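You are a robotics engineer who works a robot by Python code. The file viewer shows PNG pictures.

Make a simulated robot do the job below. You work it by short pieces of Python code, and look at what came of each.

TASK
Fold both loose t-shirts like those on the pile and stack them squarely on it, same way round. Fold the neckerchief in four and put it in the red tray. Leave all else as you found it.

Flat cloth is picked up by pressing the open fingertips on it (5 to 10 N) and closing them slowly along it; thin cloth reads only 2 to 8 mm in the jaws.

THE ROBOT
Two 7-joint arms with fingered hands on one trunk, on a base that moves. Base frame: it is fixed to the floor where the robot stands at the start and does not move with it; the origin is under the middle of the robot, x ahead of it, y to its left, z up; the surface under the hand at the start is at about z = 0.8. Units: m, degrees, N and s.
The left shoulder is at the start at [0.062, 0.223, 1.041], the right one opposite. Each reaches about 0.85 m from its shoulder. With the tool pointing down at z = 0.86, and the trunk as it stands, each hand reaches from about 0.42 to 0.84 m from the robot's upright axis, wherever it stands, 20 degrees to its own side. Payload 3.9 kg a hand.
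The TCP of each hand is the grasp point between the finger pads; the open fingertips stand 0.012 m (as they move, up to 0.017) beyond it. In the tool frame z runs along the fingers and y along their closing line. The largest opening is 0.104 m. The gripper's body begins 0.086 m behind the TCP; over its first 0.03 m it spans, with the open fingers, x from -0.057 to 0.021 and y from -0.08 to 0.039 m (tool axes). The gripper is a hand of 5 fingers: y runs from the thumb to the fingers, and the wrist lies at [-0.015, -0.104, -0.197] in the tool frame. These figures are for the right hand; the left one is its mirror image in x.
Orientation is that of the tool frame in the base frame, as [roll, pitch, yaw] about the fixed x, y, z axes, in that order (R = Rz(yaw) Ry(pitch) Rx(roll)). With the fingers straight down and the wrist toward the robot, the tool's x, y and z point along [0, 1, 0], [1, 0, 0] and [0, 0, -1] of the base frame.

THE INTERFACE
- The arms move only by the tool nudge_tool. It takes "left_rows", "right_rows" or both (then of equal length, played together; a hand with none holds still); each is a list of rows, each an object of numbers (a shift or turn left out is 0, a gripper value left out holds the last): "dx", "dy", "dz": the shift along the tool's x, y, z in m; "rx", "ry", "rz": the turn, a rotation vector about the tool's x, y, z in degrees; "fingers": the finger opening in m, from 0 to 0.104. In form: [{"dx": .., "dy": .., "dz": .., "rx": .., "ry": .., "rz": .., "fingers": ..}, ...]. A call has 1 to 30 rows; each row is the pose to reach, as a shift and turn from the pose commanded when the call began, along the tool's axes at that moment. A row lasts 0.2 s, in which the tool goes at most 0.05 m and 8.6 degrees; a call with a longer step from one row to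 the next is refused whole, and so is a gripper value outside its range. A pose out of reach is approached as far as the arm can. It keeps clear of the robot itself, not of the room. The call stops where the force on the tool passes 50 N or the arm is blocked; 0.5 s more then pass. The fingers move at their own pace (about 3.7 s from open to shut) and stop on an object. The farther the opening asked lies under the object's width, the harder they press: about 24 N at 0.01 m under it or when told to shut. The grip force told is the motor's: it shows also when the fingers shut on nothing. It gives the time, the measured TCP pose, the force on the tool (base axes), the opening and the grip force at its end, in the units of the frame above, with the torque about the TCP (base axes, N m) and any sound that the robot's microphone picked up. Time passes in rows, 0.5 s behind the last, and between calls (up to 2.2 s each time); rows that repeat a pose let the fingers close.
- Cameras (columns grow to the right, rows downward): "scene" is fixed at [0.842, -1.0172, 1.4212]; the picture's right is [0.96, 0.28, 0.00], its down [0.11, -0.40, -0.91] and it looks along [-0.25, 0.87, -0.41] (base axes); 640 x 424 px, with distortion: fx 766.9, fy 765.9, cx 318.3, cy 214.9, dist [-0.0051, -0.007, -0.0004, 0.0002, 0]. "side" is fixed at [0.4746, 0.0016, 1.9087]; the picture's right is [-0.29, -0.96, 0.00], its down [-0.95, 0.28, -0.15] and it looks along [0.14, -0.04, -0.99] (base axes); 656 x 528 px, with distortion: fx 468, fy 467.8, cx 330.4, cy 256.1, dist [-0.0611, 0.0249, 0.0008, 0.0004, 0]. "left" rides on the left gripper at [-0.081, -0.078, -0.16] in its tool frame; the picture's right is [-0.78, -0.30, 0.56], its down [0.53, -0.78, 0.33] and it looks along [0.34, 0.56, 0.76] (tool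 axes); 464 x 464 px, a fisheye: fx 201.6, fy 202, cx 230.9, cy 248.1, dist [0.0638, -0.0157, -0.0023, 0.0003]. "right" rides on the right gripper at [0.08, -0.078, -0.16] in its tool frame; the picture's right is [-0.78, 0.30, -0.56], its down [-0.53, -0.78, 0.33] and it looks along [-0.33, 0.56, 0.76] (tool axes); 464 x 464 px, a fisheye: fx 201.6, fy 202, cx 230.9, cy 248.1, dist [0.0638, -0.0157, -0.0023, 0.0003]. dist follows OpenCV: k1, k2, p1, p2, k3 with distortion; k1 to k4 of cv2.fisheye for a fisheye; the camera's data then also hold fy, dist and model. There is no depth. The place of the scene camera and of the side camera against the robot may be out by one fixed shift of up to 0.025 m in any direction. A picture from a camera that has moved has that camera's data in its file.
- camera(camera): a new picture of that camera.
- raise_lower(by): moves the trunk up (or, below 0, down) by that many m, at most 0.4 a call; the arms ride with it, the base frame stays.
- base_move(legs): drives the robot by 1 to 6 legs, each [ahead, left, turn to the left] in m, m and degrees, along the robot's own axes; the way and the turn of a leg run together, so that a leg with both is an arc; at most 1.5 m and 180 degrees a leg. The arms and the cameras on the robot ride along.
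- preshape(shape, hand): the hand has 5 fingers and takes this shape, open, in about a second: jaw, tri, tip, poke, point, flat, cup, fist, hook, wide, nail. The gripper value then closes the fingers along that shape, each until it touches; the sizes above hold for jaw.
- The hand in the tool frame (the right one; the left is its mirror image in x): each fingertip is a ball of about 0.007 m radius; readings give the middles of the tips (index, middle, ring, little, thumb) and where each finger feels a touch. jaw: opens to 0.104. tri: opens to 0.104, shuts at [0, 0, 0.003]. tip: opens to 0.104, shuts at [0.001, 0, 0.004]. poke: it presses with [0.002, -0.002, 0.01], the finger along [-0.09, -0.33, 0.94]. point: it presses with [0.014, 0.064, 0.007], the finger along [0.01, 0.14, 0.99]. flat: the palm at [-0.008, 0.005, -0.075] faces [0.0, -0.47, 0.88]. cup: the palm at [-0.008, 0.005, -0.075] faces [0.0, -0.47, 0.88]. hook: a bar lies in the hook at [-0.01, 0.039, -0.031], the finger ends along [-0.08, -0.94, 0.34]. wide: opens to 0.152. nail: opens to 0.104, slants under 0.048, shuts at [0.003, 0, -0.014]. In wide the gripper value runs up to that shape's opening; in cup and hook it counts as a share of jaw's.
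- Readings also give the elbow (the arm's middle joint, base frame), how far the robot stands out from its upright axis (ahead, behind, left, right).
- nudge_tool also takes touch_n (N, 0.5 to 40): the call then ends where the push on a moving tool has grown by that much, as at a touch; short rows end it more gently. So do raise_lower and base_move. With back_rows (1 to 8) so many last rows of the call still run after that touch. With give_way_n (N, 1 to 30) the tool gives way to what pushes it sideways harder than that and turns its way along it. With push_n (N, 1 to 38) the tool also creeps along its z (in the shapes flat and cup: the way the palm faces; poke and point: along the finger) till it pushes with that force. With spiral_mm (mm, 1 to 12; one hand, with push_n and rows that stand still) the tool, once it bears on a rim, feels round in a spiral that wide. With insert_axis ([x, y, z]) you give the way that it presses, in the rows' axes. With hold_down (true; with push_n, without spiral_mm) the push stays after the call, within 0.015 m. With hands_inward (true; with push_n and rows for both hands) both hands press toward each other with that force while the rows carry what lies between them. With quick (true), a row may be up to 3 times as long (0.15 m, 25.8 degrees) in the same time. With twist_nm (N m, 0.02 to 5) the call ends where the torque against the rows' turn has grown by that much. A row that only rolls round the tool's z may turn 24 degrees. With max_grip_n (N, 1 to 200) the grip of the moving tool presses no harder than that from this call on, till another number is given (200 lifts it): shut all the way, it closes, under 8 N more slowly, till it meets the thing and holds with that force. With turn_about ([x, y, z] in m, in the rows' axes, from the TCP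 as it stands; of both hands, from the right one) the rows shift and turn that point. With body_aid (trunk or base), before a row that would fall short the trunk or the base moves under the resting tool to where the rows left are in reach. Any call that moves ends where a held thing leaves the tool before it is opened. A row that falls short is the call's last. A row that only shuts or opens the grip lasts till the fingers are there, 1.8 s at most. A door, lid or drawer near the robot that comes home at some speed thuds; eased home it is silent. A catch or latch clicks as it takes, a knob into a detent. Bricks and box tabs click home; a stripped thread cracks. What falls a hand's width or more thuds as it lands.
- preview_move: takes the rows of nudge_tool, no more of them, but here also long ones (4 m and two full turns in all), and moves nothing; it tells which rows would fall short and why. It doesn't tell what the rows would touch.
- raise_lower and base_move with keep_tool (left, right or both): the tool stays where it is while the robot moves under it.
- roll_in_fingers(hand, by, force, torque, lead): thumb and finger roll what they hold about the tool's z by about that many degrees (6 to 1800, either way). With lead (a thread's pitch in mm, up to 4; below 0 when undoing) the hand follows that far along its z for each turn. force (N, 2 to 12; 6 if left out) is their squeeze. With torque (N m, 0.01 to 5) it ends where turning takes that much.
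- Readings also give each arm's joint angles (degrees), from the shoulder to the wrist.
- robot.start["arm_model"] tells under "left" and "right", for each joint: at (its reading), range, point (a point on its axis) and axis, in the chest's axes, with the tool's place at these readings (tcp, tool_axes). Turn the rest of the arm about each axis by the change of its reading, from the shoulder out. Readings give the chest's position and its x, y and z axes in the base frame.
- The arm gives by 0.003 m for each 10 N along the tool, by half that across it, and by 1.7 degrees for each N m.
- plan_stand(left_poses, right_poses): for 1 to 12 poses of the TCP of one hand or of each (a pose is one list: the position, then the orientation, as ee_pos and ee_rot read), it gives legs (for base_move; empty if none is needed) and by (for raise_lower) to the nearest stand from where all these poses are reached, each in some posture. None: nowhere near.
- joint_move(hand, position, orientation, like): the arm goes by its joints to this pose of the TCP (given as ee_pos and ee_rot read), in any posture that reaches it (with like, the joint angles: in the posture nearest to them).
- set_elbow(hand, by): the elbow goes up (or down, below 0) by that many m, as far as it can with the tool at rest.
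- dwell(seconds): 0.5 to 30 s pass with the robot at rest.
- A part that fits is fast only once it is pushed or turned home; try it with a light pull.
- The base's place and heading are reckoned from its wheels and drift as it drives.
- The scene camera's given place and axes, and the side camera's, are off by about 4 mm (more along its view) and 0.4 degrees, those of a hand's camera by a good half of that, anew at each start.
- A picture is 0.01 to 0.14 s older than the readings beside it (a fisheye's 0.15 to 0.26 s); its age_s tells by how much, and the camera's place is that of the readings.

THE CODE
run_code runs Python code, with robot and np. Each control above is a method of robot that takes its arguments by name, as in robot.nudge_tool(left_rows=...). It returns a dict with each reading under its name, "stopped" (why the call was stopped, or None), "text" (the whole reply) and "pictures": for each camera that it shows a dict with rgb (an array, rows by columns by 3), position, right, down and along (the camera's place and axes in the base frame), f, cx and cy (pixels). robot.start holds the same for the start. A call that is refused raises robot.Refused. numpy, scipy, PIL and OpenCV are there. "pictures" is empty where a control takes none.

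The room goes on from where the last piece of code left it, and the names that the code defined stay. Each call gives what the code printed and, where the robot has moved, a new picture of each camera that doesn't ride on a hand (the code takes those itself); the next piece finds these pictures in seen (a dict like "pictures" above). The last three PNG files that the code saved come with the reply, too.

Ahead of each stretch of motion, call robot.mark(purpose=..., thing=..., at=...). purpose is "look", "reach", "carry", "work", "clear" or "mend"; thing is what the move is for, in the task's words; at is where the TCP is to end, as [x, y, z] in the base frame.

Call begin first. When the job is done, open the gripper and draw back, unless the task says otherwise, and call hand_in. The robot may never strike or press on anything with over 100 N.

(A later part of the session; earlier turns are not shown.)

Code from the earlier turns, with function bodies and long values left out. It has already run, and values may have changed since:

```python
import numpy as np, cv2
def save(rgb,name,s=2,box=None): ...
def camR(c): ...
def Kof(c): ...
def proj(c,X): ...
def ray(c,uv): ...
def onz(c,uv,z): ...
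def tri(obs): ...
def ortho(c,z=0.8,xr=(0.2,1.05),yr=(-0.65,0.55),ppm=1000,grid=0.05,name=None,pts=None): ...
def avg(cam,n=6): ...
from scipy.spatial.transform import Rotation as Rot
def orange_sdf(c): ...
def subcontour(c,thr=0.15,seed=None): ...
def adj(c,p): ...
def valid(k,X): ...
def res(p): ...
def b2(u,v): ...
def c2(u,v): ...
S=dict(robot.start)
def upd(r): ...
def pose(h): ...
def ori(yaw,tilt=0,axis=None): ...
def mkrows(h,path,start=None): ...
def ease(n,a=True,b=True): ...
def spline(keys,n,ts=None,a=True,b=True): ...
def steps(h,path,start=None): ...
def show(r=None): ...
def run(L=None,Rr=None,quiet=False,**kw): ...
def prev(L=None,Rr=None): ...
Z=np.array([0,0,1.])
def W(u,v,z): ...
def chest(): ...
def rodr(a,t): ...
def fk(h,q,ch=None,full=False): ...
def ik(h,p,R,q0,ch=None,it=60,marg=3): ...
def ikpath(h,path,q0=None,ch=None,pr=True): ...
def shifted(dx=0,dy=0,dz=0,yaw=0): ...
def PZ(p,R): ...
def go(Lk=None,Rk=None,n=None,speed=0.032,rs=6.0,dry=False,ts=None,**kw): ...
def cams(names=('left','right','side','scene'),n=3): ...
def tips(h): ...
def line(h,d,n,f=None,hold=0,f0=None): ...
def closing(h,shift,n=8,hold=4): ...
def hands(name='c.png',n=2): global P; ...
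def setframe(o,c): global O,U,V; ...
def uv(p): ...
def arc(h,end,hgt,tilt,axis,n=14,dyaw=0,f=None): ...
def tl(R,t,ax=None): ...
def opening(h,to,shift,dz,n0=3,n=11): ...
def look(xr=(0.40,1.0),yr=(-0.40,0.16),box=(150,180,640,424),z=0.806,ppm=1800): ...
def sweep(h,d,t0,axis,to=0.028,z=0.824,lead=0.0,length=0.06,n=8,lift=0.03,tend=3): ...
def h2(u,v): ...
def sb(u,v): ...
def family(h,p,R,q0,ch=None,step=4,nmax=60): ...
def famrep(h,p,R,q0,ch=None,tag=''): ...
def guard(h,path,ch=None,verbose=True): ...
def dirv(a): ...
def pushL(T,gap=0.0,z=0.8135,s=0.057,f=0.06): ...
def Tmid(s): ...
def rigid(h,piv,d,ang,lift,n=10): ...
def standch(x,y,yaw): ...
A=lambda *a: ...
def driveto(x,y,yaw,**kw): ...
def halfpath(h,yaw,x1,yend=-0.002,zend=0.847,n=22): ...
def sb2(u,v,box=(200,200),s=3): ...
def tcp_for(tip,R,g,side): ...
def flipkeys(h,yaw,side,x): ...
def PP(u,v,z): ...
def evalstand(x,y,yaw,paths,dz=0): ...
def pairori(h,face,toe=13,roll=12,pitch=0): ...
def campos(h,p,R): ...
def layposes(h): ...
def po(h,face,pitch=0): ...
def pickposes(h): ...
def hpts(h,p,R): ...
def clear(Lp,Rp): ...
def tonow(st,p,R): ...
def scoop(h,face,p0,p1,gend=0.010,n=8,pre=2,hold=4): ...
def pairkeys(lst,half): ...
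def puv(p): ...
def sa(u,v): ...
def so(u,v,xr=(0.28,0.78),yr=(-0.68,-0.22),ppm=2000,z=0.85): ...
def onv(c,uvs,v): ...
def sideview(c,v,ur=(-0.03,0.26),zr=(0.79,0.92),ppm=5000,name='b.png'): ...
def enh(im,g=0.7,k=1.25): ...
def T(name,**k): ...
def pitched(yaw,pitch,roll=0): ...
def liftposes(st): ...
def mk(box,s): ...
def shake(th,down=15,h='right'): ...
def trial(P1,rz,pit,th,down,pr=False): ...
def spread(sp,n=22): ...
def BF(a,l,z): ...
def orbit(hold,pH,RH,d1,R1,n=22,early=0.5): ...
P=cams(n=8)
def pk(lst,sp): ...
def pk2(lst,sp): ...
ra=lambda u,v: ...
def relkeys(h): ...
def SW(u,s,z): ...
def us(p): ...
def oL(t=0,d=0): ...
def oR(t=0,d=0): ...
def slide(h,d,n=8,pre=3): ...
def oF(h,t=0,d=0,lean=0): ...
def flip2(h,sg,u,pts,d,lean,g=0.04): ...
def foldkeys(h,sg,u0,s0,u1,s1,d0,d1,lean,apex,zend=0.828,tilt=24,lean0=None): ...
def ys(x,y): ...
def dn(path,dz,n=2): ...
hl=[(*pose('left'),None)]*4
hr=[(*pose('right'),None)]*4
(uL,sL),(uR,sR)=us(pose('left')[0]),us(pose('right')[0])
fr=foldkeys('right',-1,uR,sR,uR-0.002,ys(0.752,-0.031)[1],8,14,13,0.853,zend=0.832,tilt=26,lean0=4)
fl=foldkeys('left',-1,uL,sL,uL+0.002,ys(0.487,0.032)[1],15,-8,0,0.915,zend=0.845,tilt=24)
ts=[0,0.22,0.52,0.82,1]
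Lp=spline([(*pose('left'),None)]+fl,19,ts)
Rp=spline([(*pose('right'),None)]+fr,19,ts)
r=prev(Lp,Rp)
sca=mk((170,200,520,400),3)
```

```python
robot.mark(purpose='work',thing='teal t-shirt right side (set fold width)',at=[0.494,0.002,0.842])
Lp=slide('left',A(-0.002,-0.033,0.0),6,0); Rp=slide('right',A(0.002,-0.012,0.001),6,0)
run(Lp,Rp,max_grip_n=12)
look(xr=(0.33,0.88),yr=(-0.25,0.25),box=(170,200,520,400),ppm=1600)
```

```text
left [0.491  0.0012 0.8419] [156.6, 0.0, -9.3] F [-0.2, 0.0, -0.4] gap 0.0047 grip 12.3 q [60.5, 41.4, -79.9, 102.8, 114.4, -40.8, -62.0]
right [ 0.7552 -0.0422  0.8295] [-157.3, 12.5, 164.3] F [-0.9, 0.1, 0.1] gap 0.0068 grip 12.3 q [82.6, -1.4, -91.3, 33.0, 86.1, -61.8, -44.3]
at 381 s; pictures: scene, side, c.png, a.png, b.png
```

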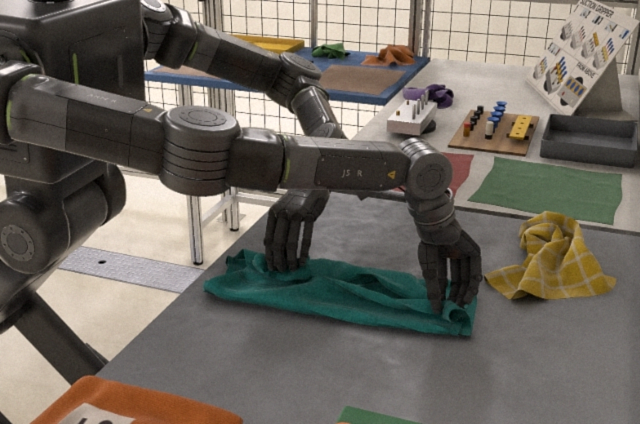

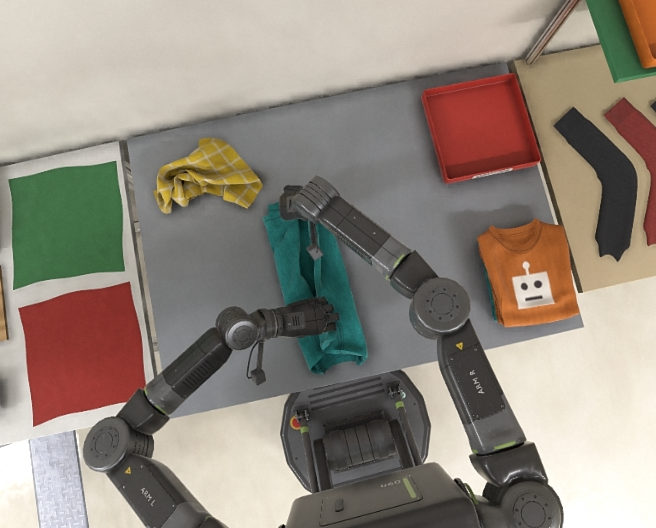

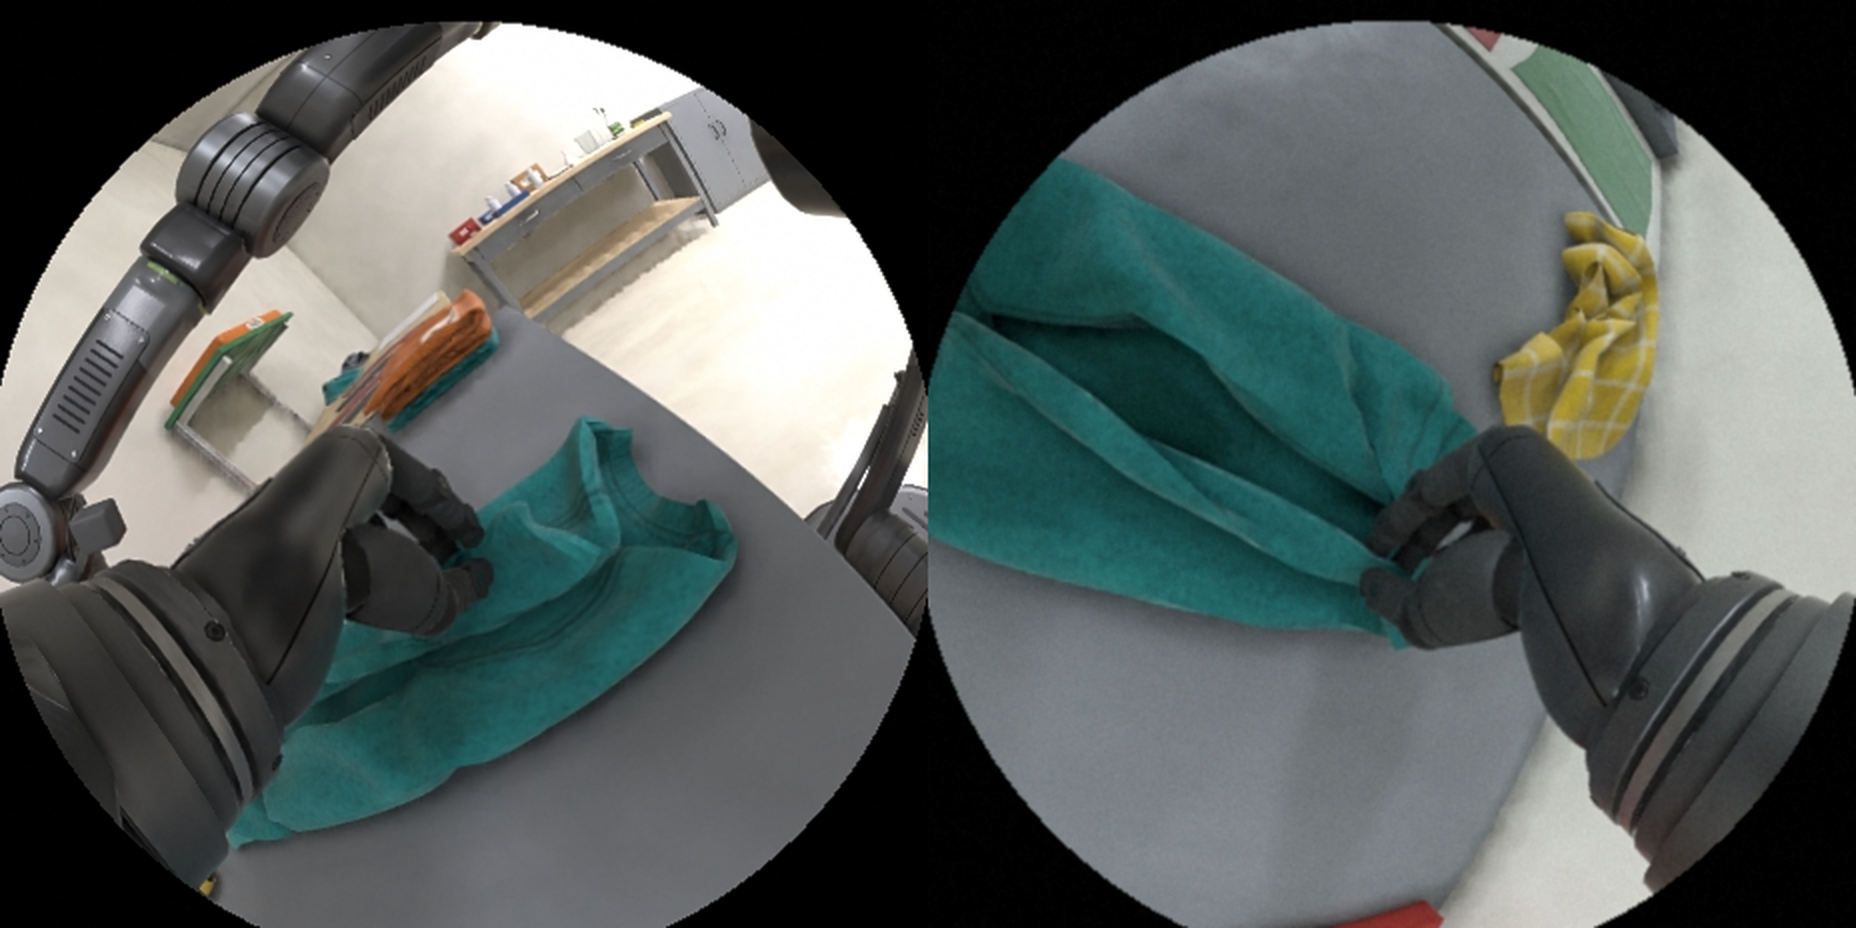

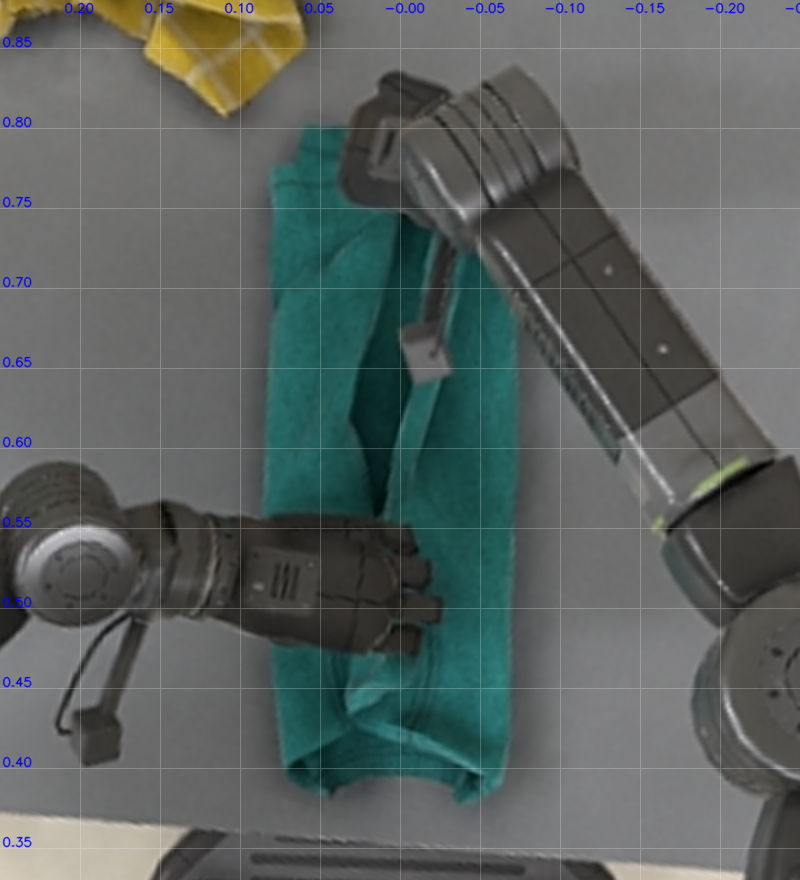

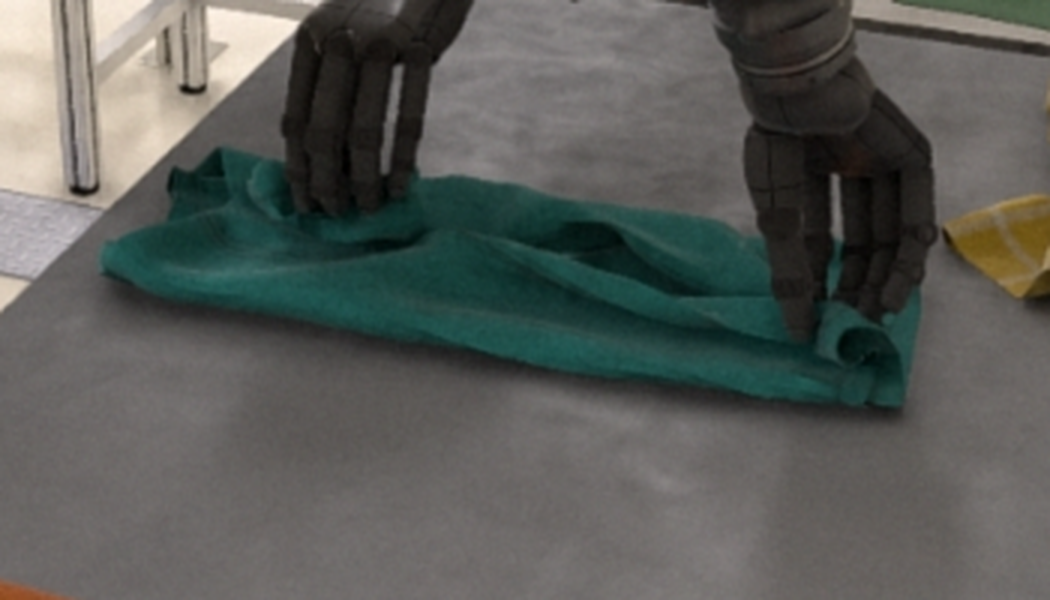

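```python
pl,Rl=pose('left'); pr,Rr_=pose('right')
Lk=[(A(0.490,-0.022,0.885),oF('left',18,-4,0),None),(A(0.488,-0.085,0.912),oF('left',10,4,0),None),(A(0.488,-0.098,0.908),oF('left',10,4,0),None),(A(0.489,-0.04,0.892),oF('left',18,-3,0),None),(A(0.491,-0.003,0.846),oF('left',24,-8,0),None)]
Rk=[(A(0.754,-0.055,0.843),oF('right',-22,14,12),None),(A(0.753,-0.080,0.851),oF('right',-17,12,11),None),(A(0.753,-0.084,0.851),oF('right',-17,12,11),None),(A(0.753,-0.056,0.845),oF('right',-22,13,12),None),(A(0.753,-0.038,0.831),oF('right',-26,14,13),None)]
ts=[0,0.2,0.44,0.54,0.77,1]
Lp=spline([(pl,Rl,None)]+Lk,17,ts); Rp=spline([(pr,Rr_,None)]+Rk,17,ts)
guard('left',Lp); guard('right',Rp); print(clear(Lp,Rp).min()); r=prev(Lp,Rp)
if 'every row' in r['text'] and clear(Lp,Rp).min()>0.02:
    robot.mark(purpose='mend',thing='teal t-shirt right side (fold was too deep)',at=[float(v) for v in Lp[-1][0]])
    run(Lp,Rp,max_grip_n=12)
    look(xr=(0.33,0.88),yr=(-0.25,0.25),box=(170,200,520,400),ppm=1600)
```

```text
left margins [ 86  47  54  34  47  74 109] elbow z>=1.03 wrist z>=0.98 err 0.000 end q [ 62  41 -82 102 117 -40 -63]
right margins [ 87  21  56  30  72  53 121] elbow z>=1.10 wrist z>=1.05 err 0.000 end q [ 83  -2 -91  32  86 -62 -44]
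0.069
every row is in reach
left fingertips at the last pose, as now bent (base frame): [[0.483, -0.014, 0.847], [0.5, -0.014, 0.846], [0.518, -0.011, 0.848], [0.533, -0.011, 0.86], [0.49, 0.0, 0.844]]
right fingertips at the last pose, as now bent (base frame): [[0.751, -0.03, 0.823], [0.766, -0.035, 0.827], [0.781, -0.041, 0.834], [0.794, -0.039, 0.848], [0.75, -0.043, 0.831]]
left [ 0.4914 -0.0031  0.8465] [156.0, 0.2, -9.6] F [0.0, 0.0, 0.1] gap 0.0044 grip 11.8 q [62.0, 41.1, -81.3, 102.6, 116.5, -40.2, -62.9]
right [ 0.753  -0.0394  0.8308] [-157.0, 12.9, 164.0] F [-0.3, -0.6, 0.2] gap 0.0068 grip 11.8 q [83.4, -1.0, -93.3, 34.9, 86.7, -61.3, -42.1]
at 386 s; pictures: scene, side, c.png, a.png, b.png
```

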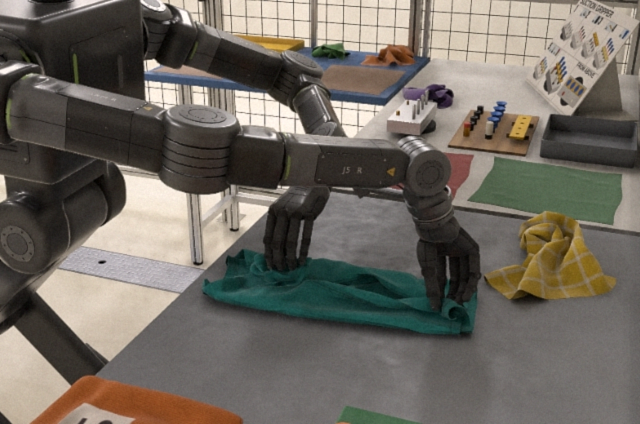

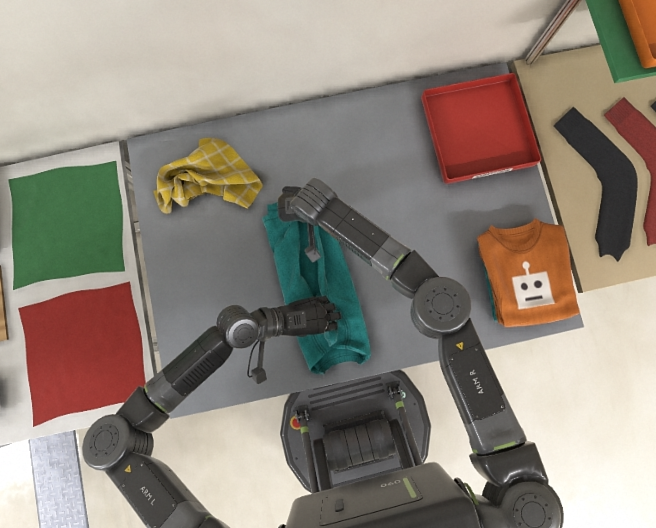

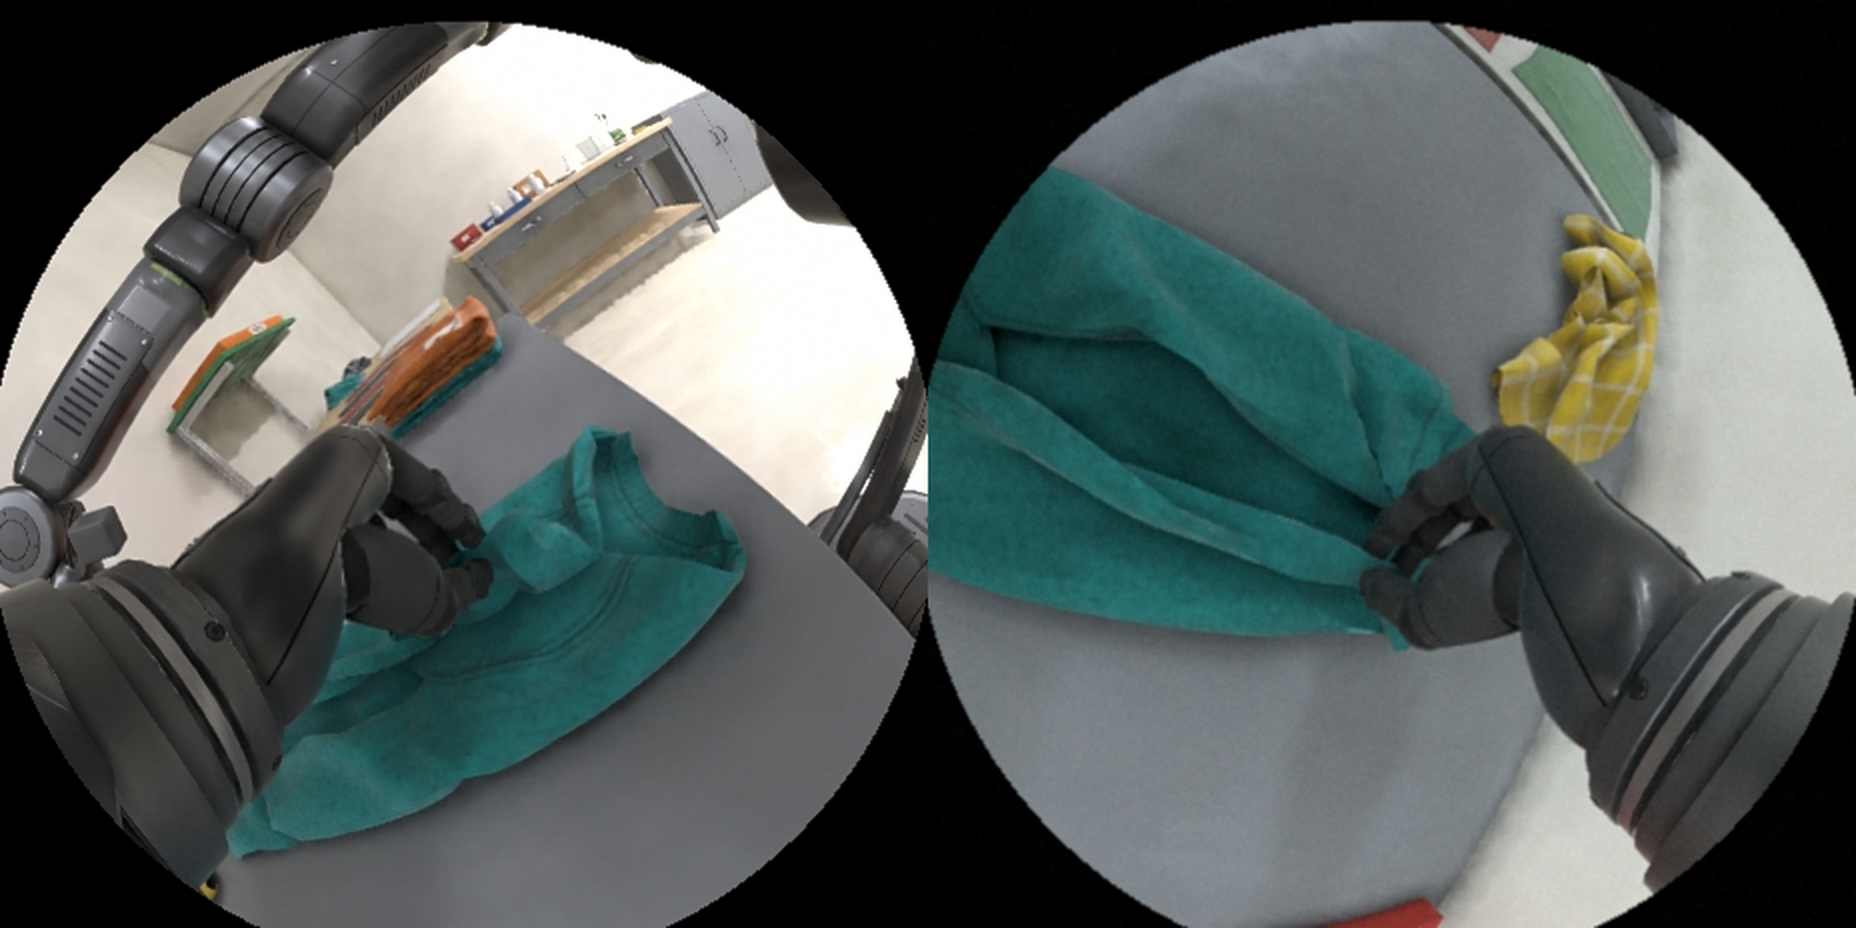

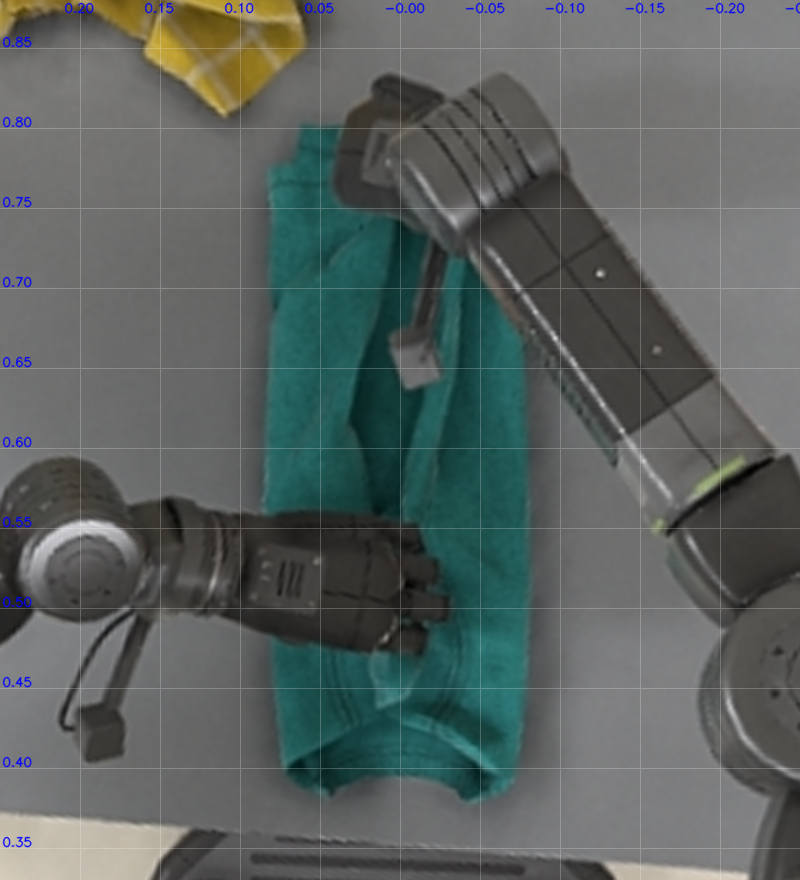

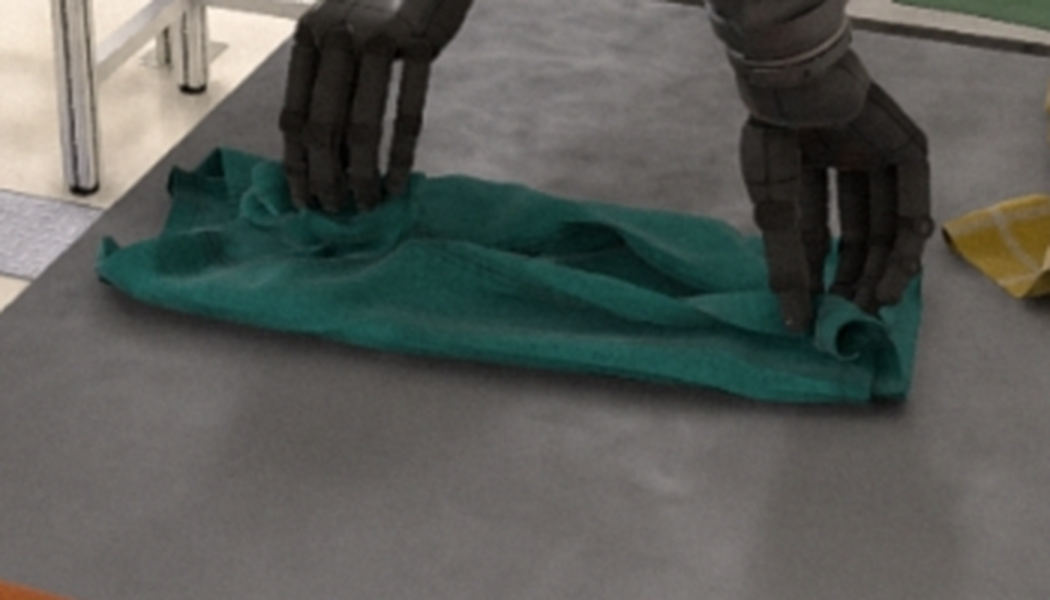

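```python
pl,Rl=pose('left'); pr,Rr_=pose('right')
uL,sL=us(pl); uR,sR=us(pr); print(uL,sL,uR,sR)
Lp=spline([(pl,Rl,None),(SW(uL,sL+0.016,0.842),Rl,None)],3)
Rp=spline([(pr,Rr_,None),(SW(uR,sR+0.006,0.829),Rr_,None)],3)
fr=flip2('right',-1,uR,[(-0.040,0.835,-16,0.018),(-0.056,0.832,-2,0.036)],20,10,0.036)+flip2('right',-1,uR,[(-0.044,0.824,8,0.036),(-0.02,0.823,10,0.036),(0.002,0.823,10,0.036),(0.004,0.875,6,0.036)],30,9,0.036)
fl=flip2('left',-1,uL-0.004,[(0.0,0.849,-14,0.018),(-0.018,0.845,0,0.036),(-0.006,0.836,10,0.036),(0.022,0.834,12,0.036),(0.050,0.834,12,0.036),(0.06,0.88,6,0.036)],3,0,0.036)
ts=[0,3,6,8.5,11,13,16]
Lq=spline([Lp[-1]]+fl,18,ts,a=False); Rq=spline([Rp[-1]]+fr,18,ts,a=False)
Lp=Lp+Lq; Rp=Rp+Rq
guard('left',Lp); guard('right',Rp); print(clear(Lp,Rp).min(),steps('left',Lp),steps('right',Rp)); r=prev(Lp,Rp)
if 'every row' in r['text'] and clear(Lp,Rp).min()>0.02:
    robot.mark(purpose='work',thing='teal t-shirt right side (lay flap down)',at=[float(v) for v in Lp[-1][0]])
    run(Lp,Rp,max_grip_n=12)
    look(xr=(0.33,0.88),yr=(-0.25,0.25),box=(170,200,520,400),ppm=1600)
```

```text
0.112 -0.003 0.374 -0.033
left margins [ 82  55  46  27  46  61 106] elbow z>=1.03 wrist z>=0.98 err 0.000 end q [ 88  46 -97 117  91 -52 -17]
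right margins [ 87  20  54  29  68  54 123] elbow z>=1.05 wrist z>=1.00 err 0.000 end q [ 79  12 -83  56  90 -39 -29]
0.072 [np.float64(0.014467341916065081), np.float64(4.859067973403156)] [np.float64(0.01502759202510542), np.float64(5.419837001821976)]
every row is in reach
left fingertips at the last pose, as now bent (base frame): [[0.483, 0.074, 0.881], [0.5, 0.077, 0.881], [0.517, 0.082, 0.886], [0.532, 0.078, 0.898], [0.487, 0.088, 0.886]]
right fingertips at the last pose, as now bent (base frame): [[0.766, 0.031, 0.881], [0.78, 0.022, 0.883], [0.792, 0.01, 0.888], [0.802, 0.002, 0.902], [0.763, 0.016, 0.881]]
left [0.4888 0.0854 0.8865] [-173.8, -0.2, 1.6] F [0.0, 0.0, -0.4] gap 0.0367 grip 0.0 q [87.6, 46.6, -96.1, 118.0, 90.3, -53.1, -16.6]
right [0.7653 0.0191 0.883 ] [169.7, 7.7, 148.3] F [-0.2, -0.1, 0.1] gap 0.0346 grip 0.1 q [80.0, 12.8, -84.2, 56.4, 90.7, -38.7, -27.8]
at 391 s; pictures: scene, side, c.png, a.png, b.png
```

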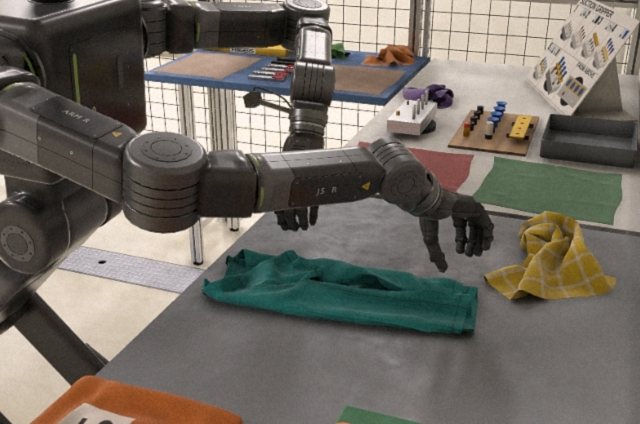

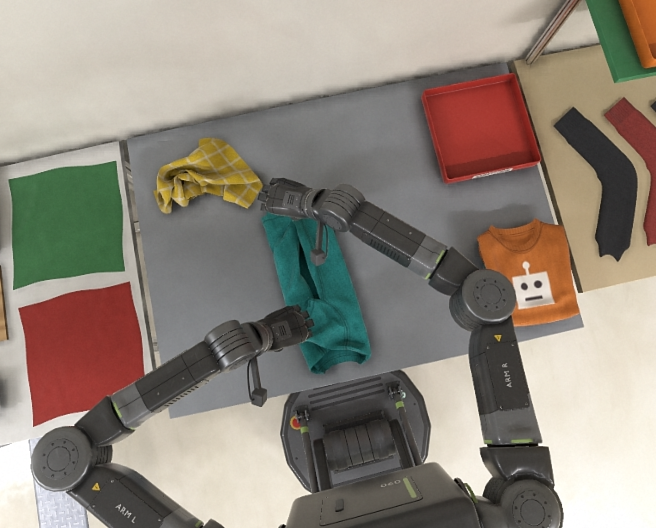

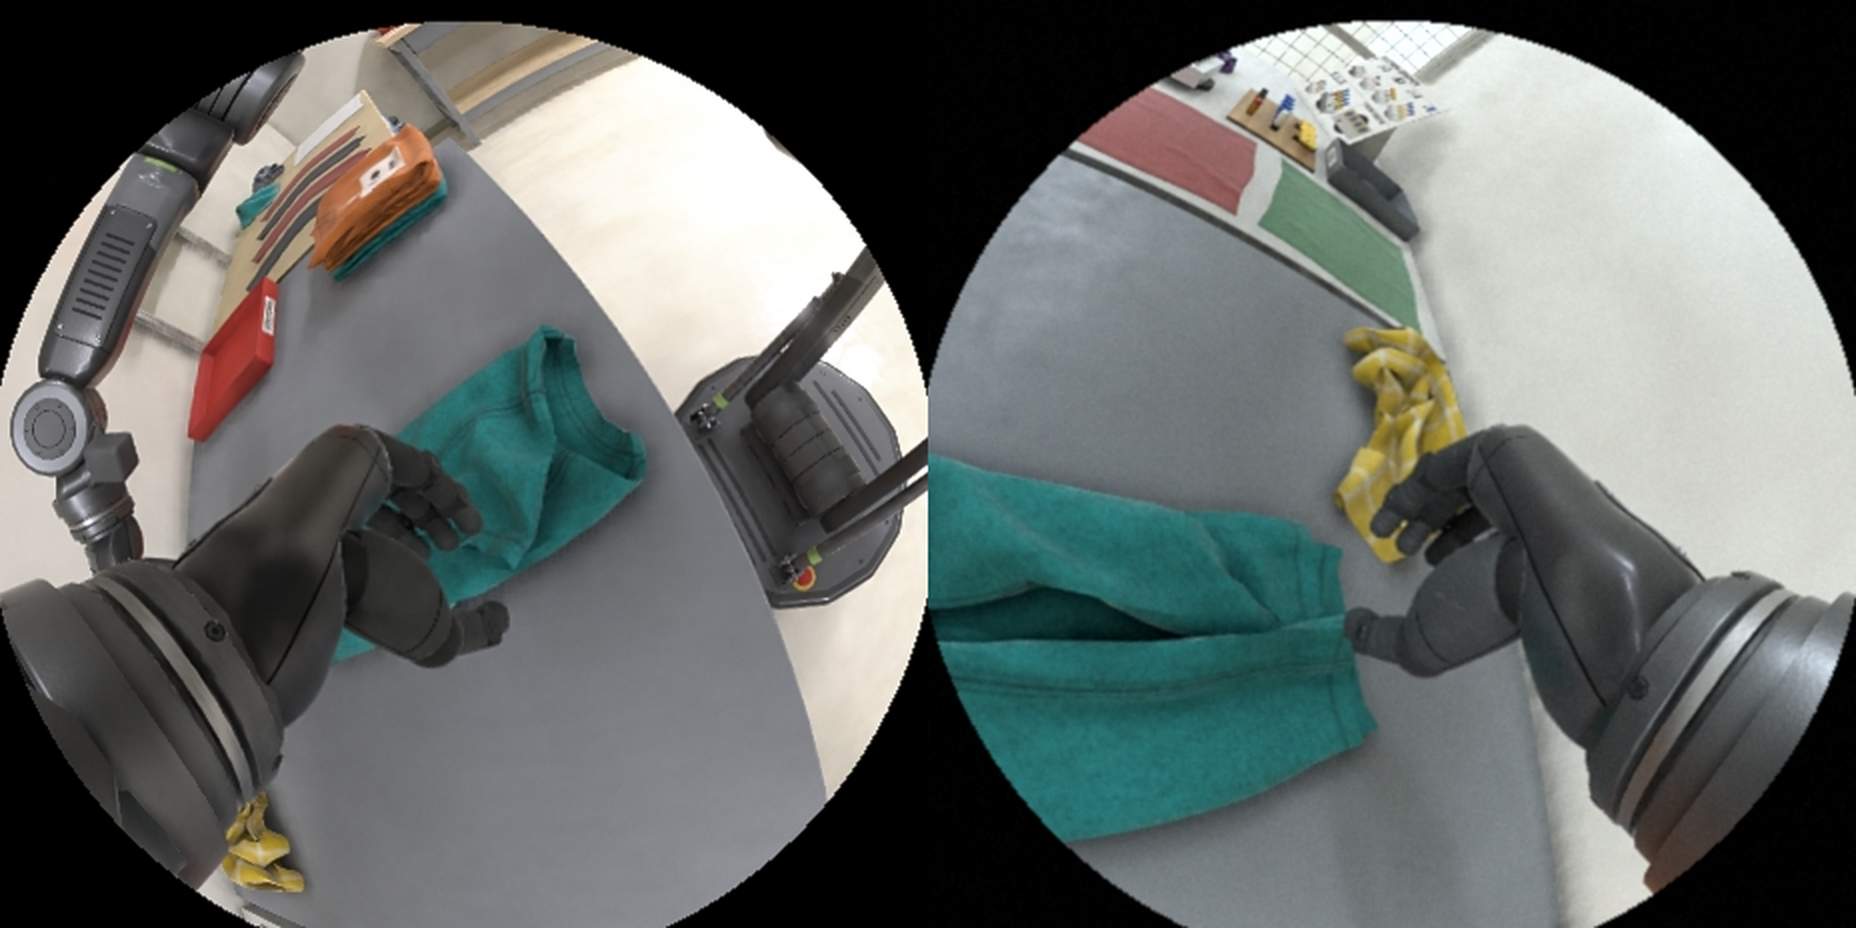

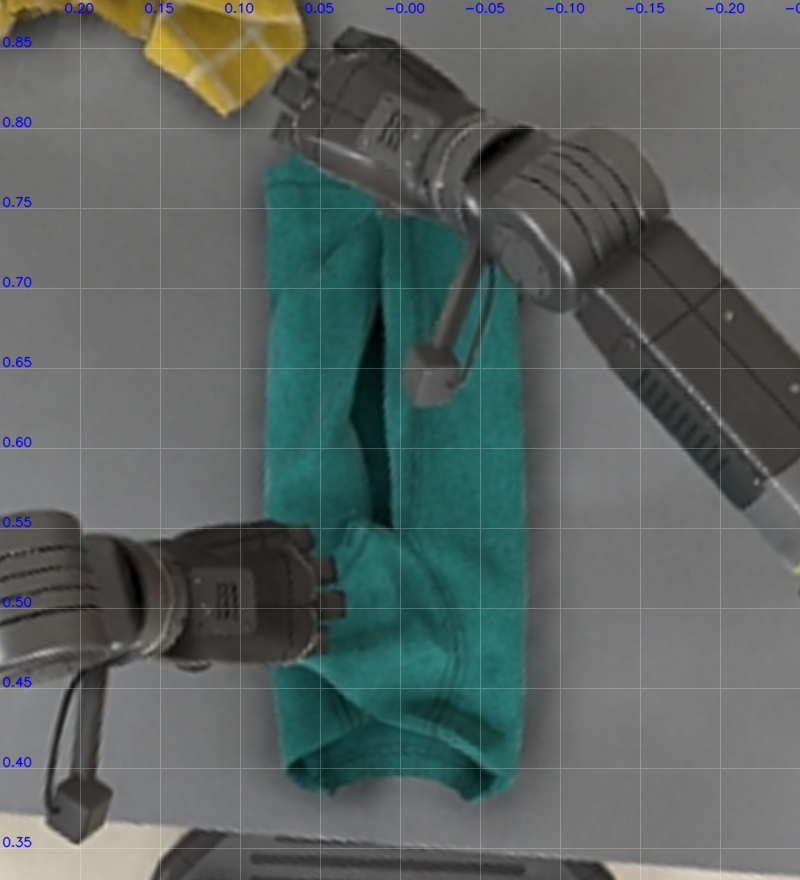

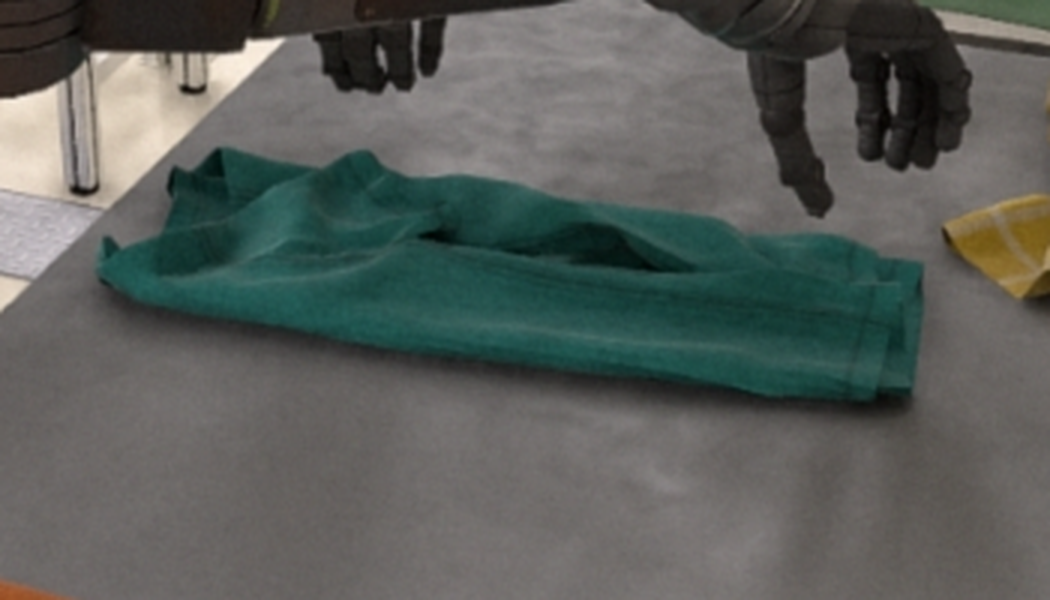

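```python
ax=0.0; O=A(0.382,-0.001,0); U=dirv(ax); Ls=dirv(ax+90); V=-Ls
def oC(h,toe,own=0,roll=5,pitch=0):
    "corner pinch: own = pitch about the hand's own cross axis; pitch about the strip's cross axis"
    s=1 if h=='left' else -1
    R=pitched(ax-s*toe,own)
    R=Rot.from_rotvec(np.radians(-s*roll)*dirv(ax))*R
    return Rot.from_rotvec(np.radians(-pitch)*dirv(ax+90))*R
def fold3(toe,roll,x0=0.428,x1=0.776,hs=0.053):
    out={}
    for h,s in(('left',1),('right',-1)):
        ks=[]
        for x,z,own,pit in [(x0,0.817,6,0),(x0+0.02,0.87,3,0),(x0+0.09,0.94,0,-4),(0.60,0.965,0,-8),(0.70,0.93,0,-14),(x1,0.852,0,-20)]:
            ks.append((A(x,-0.001+s*hs,z),oC(h,toe,own,roll,pit),None))
        out[h]=ks
    return out
for toe,roll in[(30,8),(35,5),(40,3),(45,2)]:
    f=fold3(toe,roll); print(toe,roll,clear(f['left'],f['right']))
    for xb in (0.117,0.095,0.08):
        pre={h:[(f[h][0][0]+A(-0.016,0,0)+Ls*(0.01 if h=='left' else -0.01),f[h][0][1],None)]+f[h] for h in f}
        print('   ',xb,evalstand(xb,0.0195,-3.2,pre))
```

```text
30 8 [0.053 0.048 0.041 0.041 0.041 0.041]
    0.117 {'left': (array([91, 27, 58,  3, 78, 41, 98]), np.float64(0.003), np.float64(0.99)), 'right': (array([ 88,  18,  59,   4,  71,  49, 104]), np.float64(0.008), np.float64(1.01))}
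    0.095 {'left': (array([88, 21, 57,  5, 72, 46, 97]), np.float64(0.009), np.float64(1.0)), 'right': (array([ 87,  18,  60,   5,  68,  50, 105]), np.float64(0.02), np.float64(1.01))}
    0.08 {'left': (array([87, 21, 58,  5, 72, 48, 98]), np.float64(0.018), np.float64(1.01)), 'right': (array([ 86,  18,  61,   5,  65,  51, 107]), np.float64(0.029), np.float64(1.01))}
35 5 [0.041 0.036 0.032 0.032 0.032 0.032]
    0.117 {'left': (array([ 88,  20,  55,   3,  72,  43, 102]), np.float64(0.002), np.float64(1.0)), 'right': (array([ 86,  18,  58,   4,  68,  50, 110]), np.float64(0.012), np.float64(1.01))}
    0.095 {'left': (array([ 85,  20,  55,   5,  70,  47, 102]), np.float64(0.013), np.float64(1.01)), 'right': (array([ 85,  18,  58,   5,  65,  50, 111]), np.float64(0.024), np.float64(1.02))}
    0.08 {'left': (array([ 85,  21,  56,   5,  69,  49, 103]), np.float64(0.022), np.float64(1.02)), 'right': (array([ 84,  18,  59,   5,  62,  50, 112]), np.float64(0.033), np.float64(1.02))}
40 3 [0.031 0.026 0.021 0.021 0.021 0.021]
    0.117 {'left': (array([ 85,  20,  53,   3,  68,  47, 106]), np.float64(0.005), np.float64(1.01)), 'right': (array([ 84,  18,  56,   5,  64,  49, 115]), np.float64(0.016), np.float64(1.02))}
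    0.095 {'left': (array([ 83,  21,  54,   5,  67,  50, 107]), np.float64(0.017), np.float64(1.02)), 'right': (array([ 83,  18,  57,   5,  61,  49, 117]), np.float64(0.028), np.float64(1.03))}
    0.08 {'left': (array([ 83,  21,  55,   5,  66,  50, 109]), np.float64(0.026), np.float64(1.03)), 'right': (array([ 83,  18,  57,   5,  58,  49, 118]), np.float64(0.037), np.float64(1.03))}
45 2 [0.023 0.018 0.013 0.013 0.013 0.013]
    0.117 {'left': (array([ 83,  21,  53,   4,  64,  47, 111]), np.float64(0.009), np.float64(1.02)), 'right': (array([ 83,  18,  56,   5,  60,  48, 121]), np.float64(0.019), np.float64(1.03))}
    0.095 {'left': (array([ 82,  21,  54,   5,  63,  50, 113]), np.float64(0.021), np.float64(1.03)), 'right': (array([ 82,  18,  56,   5,  56,  48, 123]), np.float64(0.032), np.float64(1.04))}
    0.08 {'left': (array([ 81,  21,  54,   5,  62,  50, 114]), np.float64(0.03), np.float64(1.03)), 'right': (array([ 82,  18,  56,   5,  53,  48, 125]), np.float64(0.04), np.float64(1.04))}
at 391 s; pictures: none, as the robot has not moved
```

```python
g=0.042; TO,RO=30,7
RL=oC('left',TO,5,RO); RR=oC('right',TO,5,RO)
pL=tcp_for(A(0.439,0.043,0.822),RL,g,1); pR=tcp_for(A(0.434,-0.050,0.822),RR,g,1)
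Lk=[(A(0.45,0.10,0.90),oC('left',55,0,4),g),(pL+A(0.004,0.006,0.04),RL,g),(pL,RL,g)]
Rk=[(A(0.62,-0.06,0.915),oC('right',42,4,4),g),(pR+A(0.02,-0.008,0.05),RR,g),(pR,RR,g)]
Lp=spline([(*pose('left'),None)]+Lk,18,[0,0.4,0.8,1]); Rp=spline([(*pose('right'),None)]+Rk,18,[0,0.38,0.82,1])
def fk3(h,p0,x1,zend=0.850,tend=-13):
    x0=p0[0]; ks=[]; s=1 if h=='left' else -1
    for f,z,own,pit in [(0.05,0.868,3,0),(0.25,0.935,0,-3),(0.5,0.962,0,-7),(0.78,0.925,0,-11),(1,zend,0,tend)]:
        ks.append((A(x0+(x1-x0)*f,p0[1]+s*0.004*min(1,f*3),z),oC(h,TO,own,RO,pit),None))
    return ks
guard('left',Lp+fk3('left',A(0.43,0.05,0),0.777)); guard('right',Rp+fk3('right',A(0.425,-0.057,0),0.775))
print(pL,pR,clear(Lp,Rp),steps('left',Lp),steps('right',Rp)); r=prev(Lp,Rp)
```

```text
left margins [ 52  11  51   3  74   3 125] elbow z>=0.83 wrist z>=1.00 err 0.022 end q [ 63 -10  10  41   8 -78 -21]
right margins [ 85  26  57   3  74  31 109] elbow z>=0.94 wrist z>=1.00 err 0.013 end q [ 74   3 -50  29  66 -64 -13]
[0.4141 0.0574 0.8217] [ 0.4091 -0.0644  0.8217] [0.085 0.087 0.091 0.098 0.107 0.116 0.122 0.125 0.121 0.106 0.092 0.083
 0.08  0.076 0.071 0.067 0.064 0.063] [np.float64(0.01295857594912783), np.float64(5.911144762839164)] [np.float64(0.035977265174183995), np.float64(3.543539428973732)]
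left hand would fall short: row 11, 12, 13, 14, 15 (row 11: joint 4 at its end (1 is at the shoulder); short by 0.013 m and 5.0 degrees; another posture of the arm reaches the last pose; with body_aid the robot looks for a place from which the rows are in reach)
right hand would fall short: row 14 (row 14: joint 4 at its end (1 is at the shoulder); short by 0.004 m and 0.0 degrees; another posture of the arm reaches the last pose; with body_aid the robot looks for a place from which the rows are in reach)
left fingertips at the last pose, as now bent (base frame): [[0.433, 0.039, 0.822], [0.441, 0.054, 0.82], [0.449, 0.069, 0.822], [0.457, 0.082, 0.833], [0.392, 0.07, 0.815]]
right fingertips at the last pose, as now bent (base frame): [[0.429, -0.046, 0.822], [0.437, -0.06, 0.82], [0.446, -0.075, 0.822], [0.453, -0.09, 0.832], [0.387, -0.076, 0.814]]
at 391 s; pictures: scene, side
```

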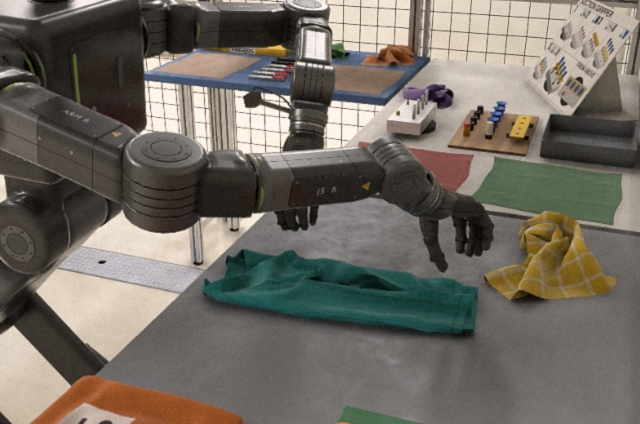

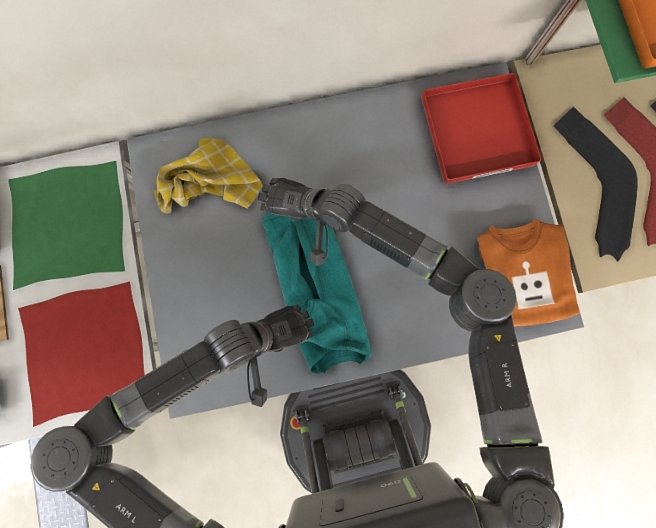

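```python
robot.mark(purpose='reach',thing='teal t-shirt shoulders',at=[float(v) for v in pL])
driveto(0.057,0.002,-1.0)
b=S['robot x, y, heading']; cb=A(b[0],b[1],0); hd=b[2]
l0,_=pose('left'); r0,_=pose('right')
Lk=[(A(0.42,0.085,0.885),oC('left',55,0,4),g),(pL+A(0.0,0.006,0.035),RL,g),(pL,RL,g)]
Rk=[(A(0.58,-0.055,0.91),oC('right',42,4,4),g),(pR+A(0.02,-0.008,0.05),RR,g),(pR,RR,g)]
Lp=spline([(*pose('left'),None)]+Lk,17,[0,0.4,0.8,1]); Rp=spline([(*pose('right'),None)]+Rk,17,[0,0.38,0.82,1])
guard('left',Lp+fk3('left',A(0.43,0.05,0),0.777)[:2]); guard('right',Rp+fk3('right',A(0.425,-0.057,0),0.775)[:2])
print(clear(Lp,Rp),steps('left',Lp),steps('right',Rp)); r=prev(Lp,Rp)
if 'every row' in r['text'] and clear(Lp,Rp).min()>0.02:
    run(Lp,Rp)
    look(xr=(0.30,0.85),yr=(-0.25,0.25),box=(150,200,500,380),ppm=1600)
```

```text
left [0.4248 0.0815 0.8861] [-173.9, 0.0, 3.9] F [0.0, 0.2, -0.7] gap 0.0367 grip 0.1 q [87.5, 46.5, -96.1, 117.6, 90.7, -53.1, -17.0]
right [0.7039 0.0261 0.8832] [169.6, 7.7, 150.5] F [-0.2, -0.1, 0.0] gap 0.0346 grip 0.1 q [79.9, 12.7, -84.1, 56.2, 90.9, -38.8, -28.1]
base [0.0526, 0.0, -0.8] elbows [0.323, 0.445, 1.135] [0.391, -0.28, 1.089]
left margins [ 83  65  51   8  74  53 100] elbow z>=1.03 wrist z>=1.00 err 0.000 end q [ 84  42 -85 115  60 -61  52]
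right margins [ 85  37  53  10  74  56 101] elbow z>=1.04 wrist z>=1.00 err 0.000 end q [ 85  42 -87 115  61 -59  51]
[0.084 0.084 0.085 0.091 0.099 0.106 0.112 0.112 0.1   0.09  0.083 0.081
 0.078 0.073 0.068 0.064 0.063] [np.float64(0.010923277864130877), np.float64(5.859183485165979)] [np.float64(0.0295048684761144), np.float64(4.10429422214118)]
every row is in reach
left fingertips at the last pose, as now bent (base frame): [[0.433, 0.04, 0.822], [0.442, 0.055, 0.82], [0.45, 0.07, 0.822], [0.458, 0.083, 0.833], [0.392, 0.07, 0.815]]
right fingertips at the last pose, as now bent (base frame): [[0.428, -0.046, 0.822], [0.437, -0.061, 0.82], [0.446, -0.076, 0.822], [0.453, -0.09, 0.833], [0.387, -0.076, 0.815]]
left [0.4139 0.058  0.8219] [171.5, 5.9, 59.8] F [-0.1, 0.1, 0.0] gap 0.0424 grip 0.2 q [59.2, 48.4, -90.5, 132.5, 16.6, -60.0, 70.6]
right [ 0.4093 -0.0644  0.8215] [171.3, -6.0, 120.3] F [-0.3, -0.3, 0.4] gap 0.04 grip 0.0 q [60.0, 48.8, -91.6, 132.6, 16.7, -58.2, 69.9]
at 397 s; pictures: scene, side, c.png, a.png, b.png
```

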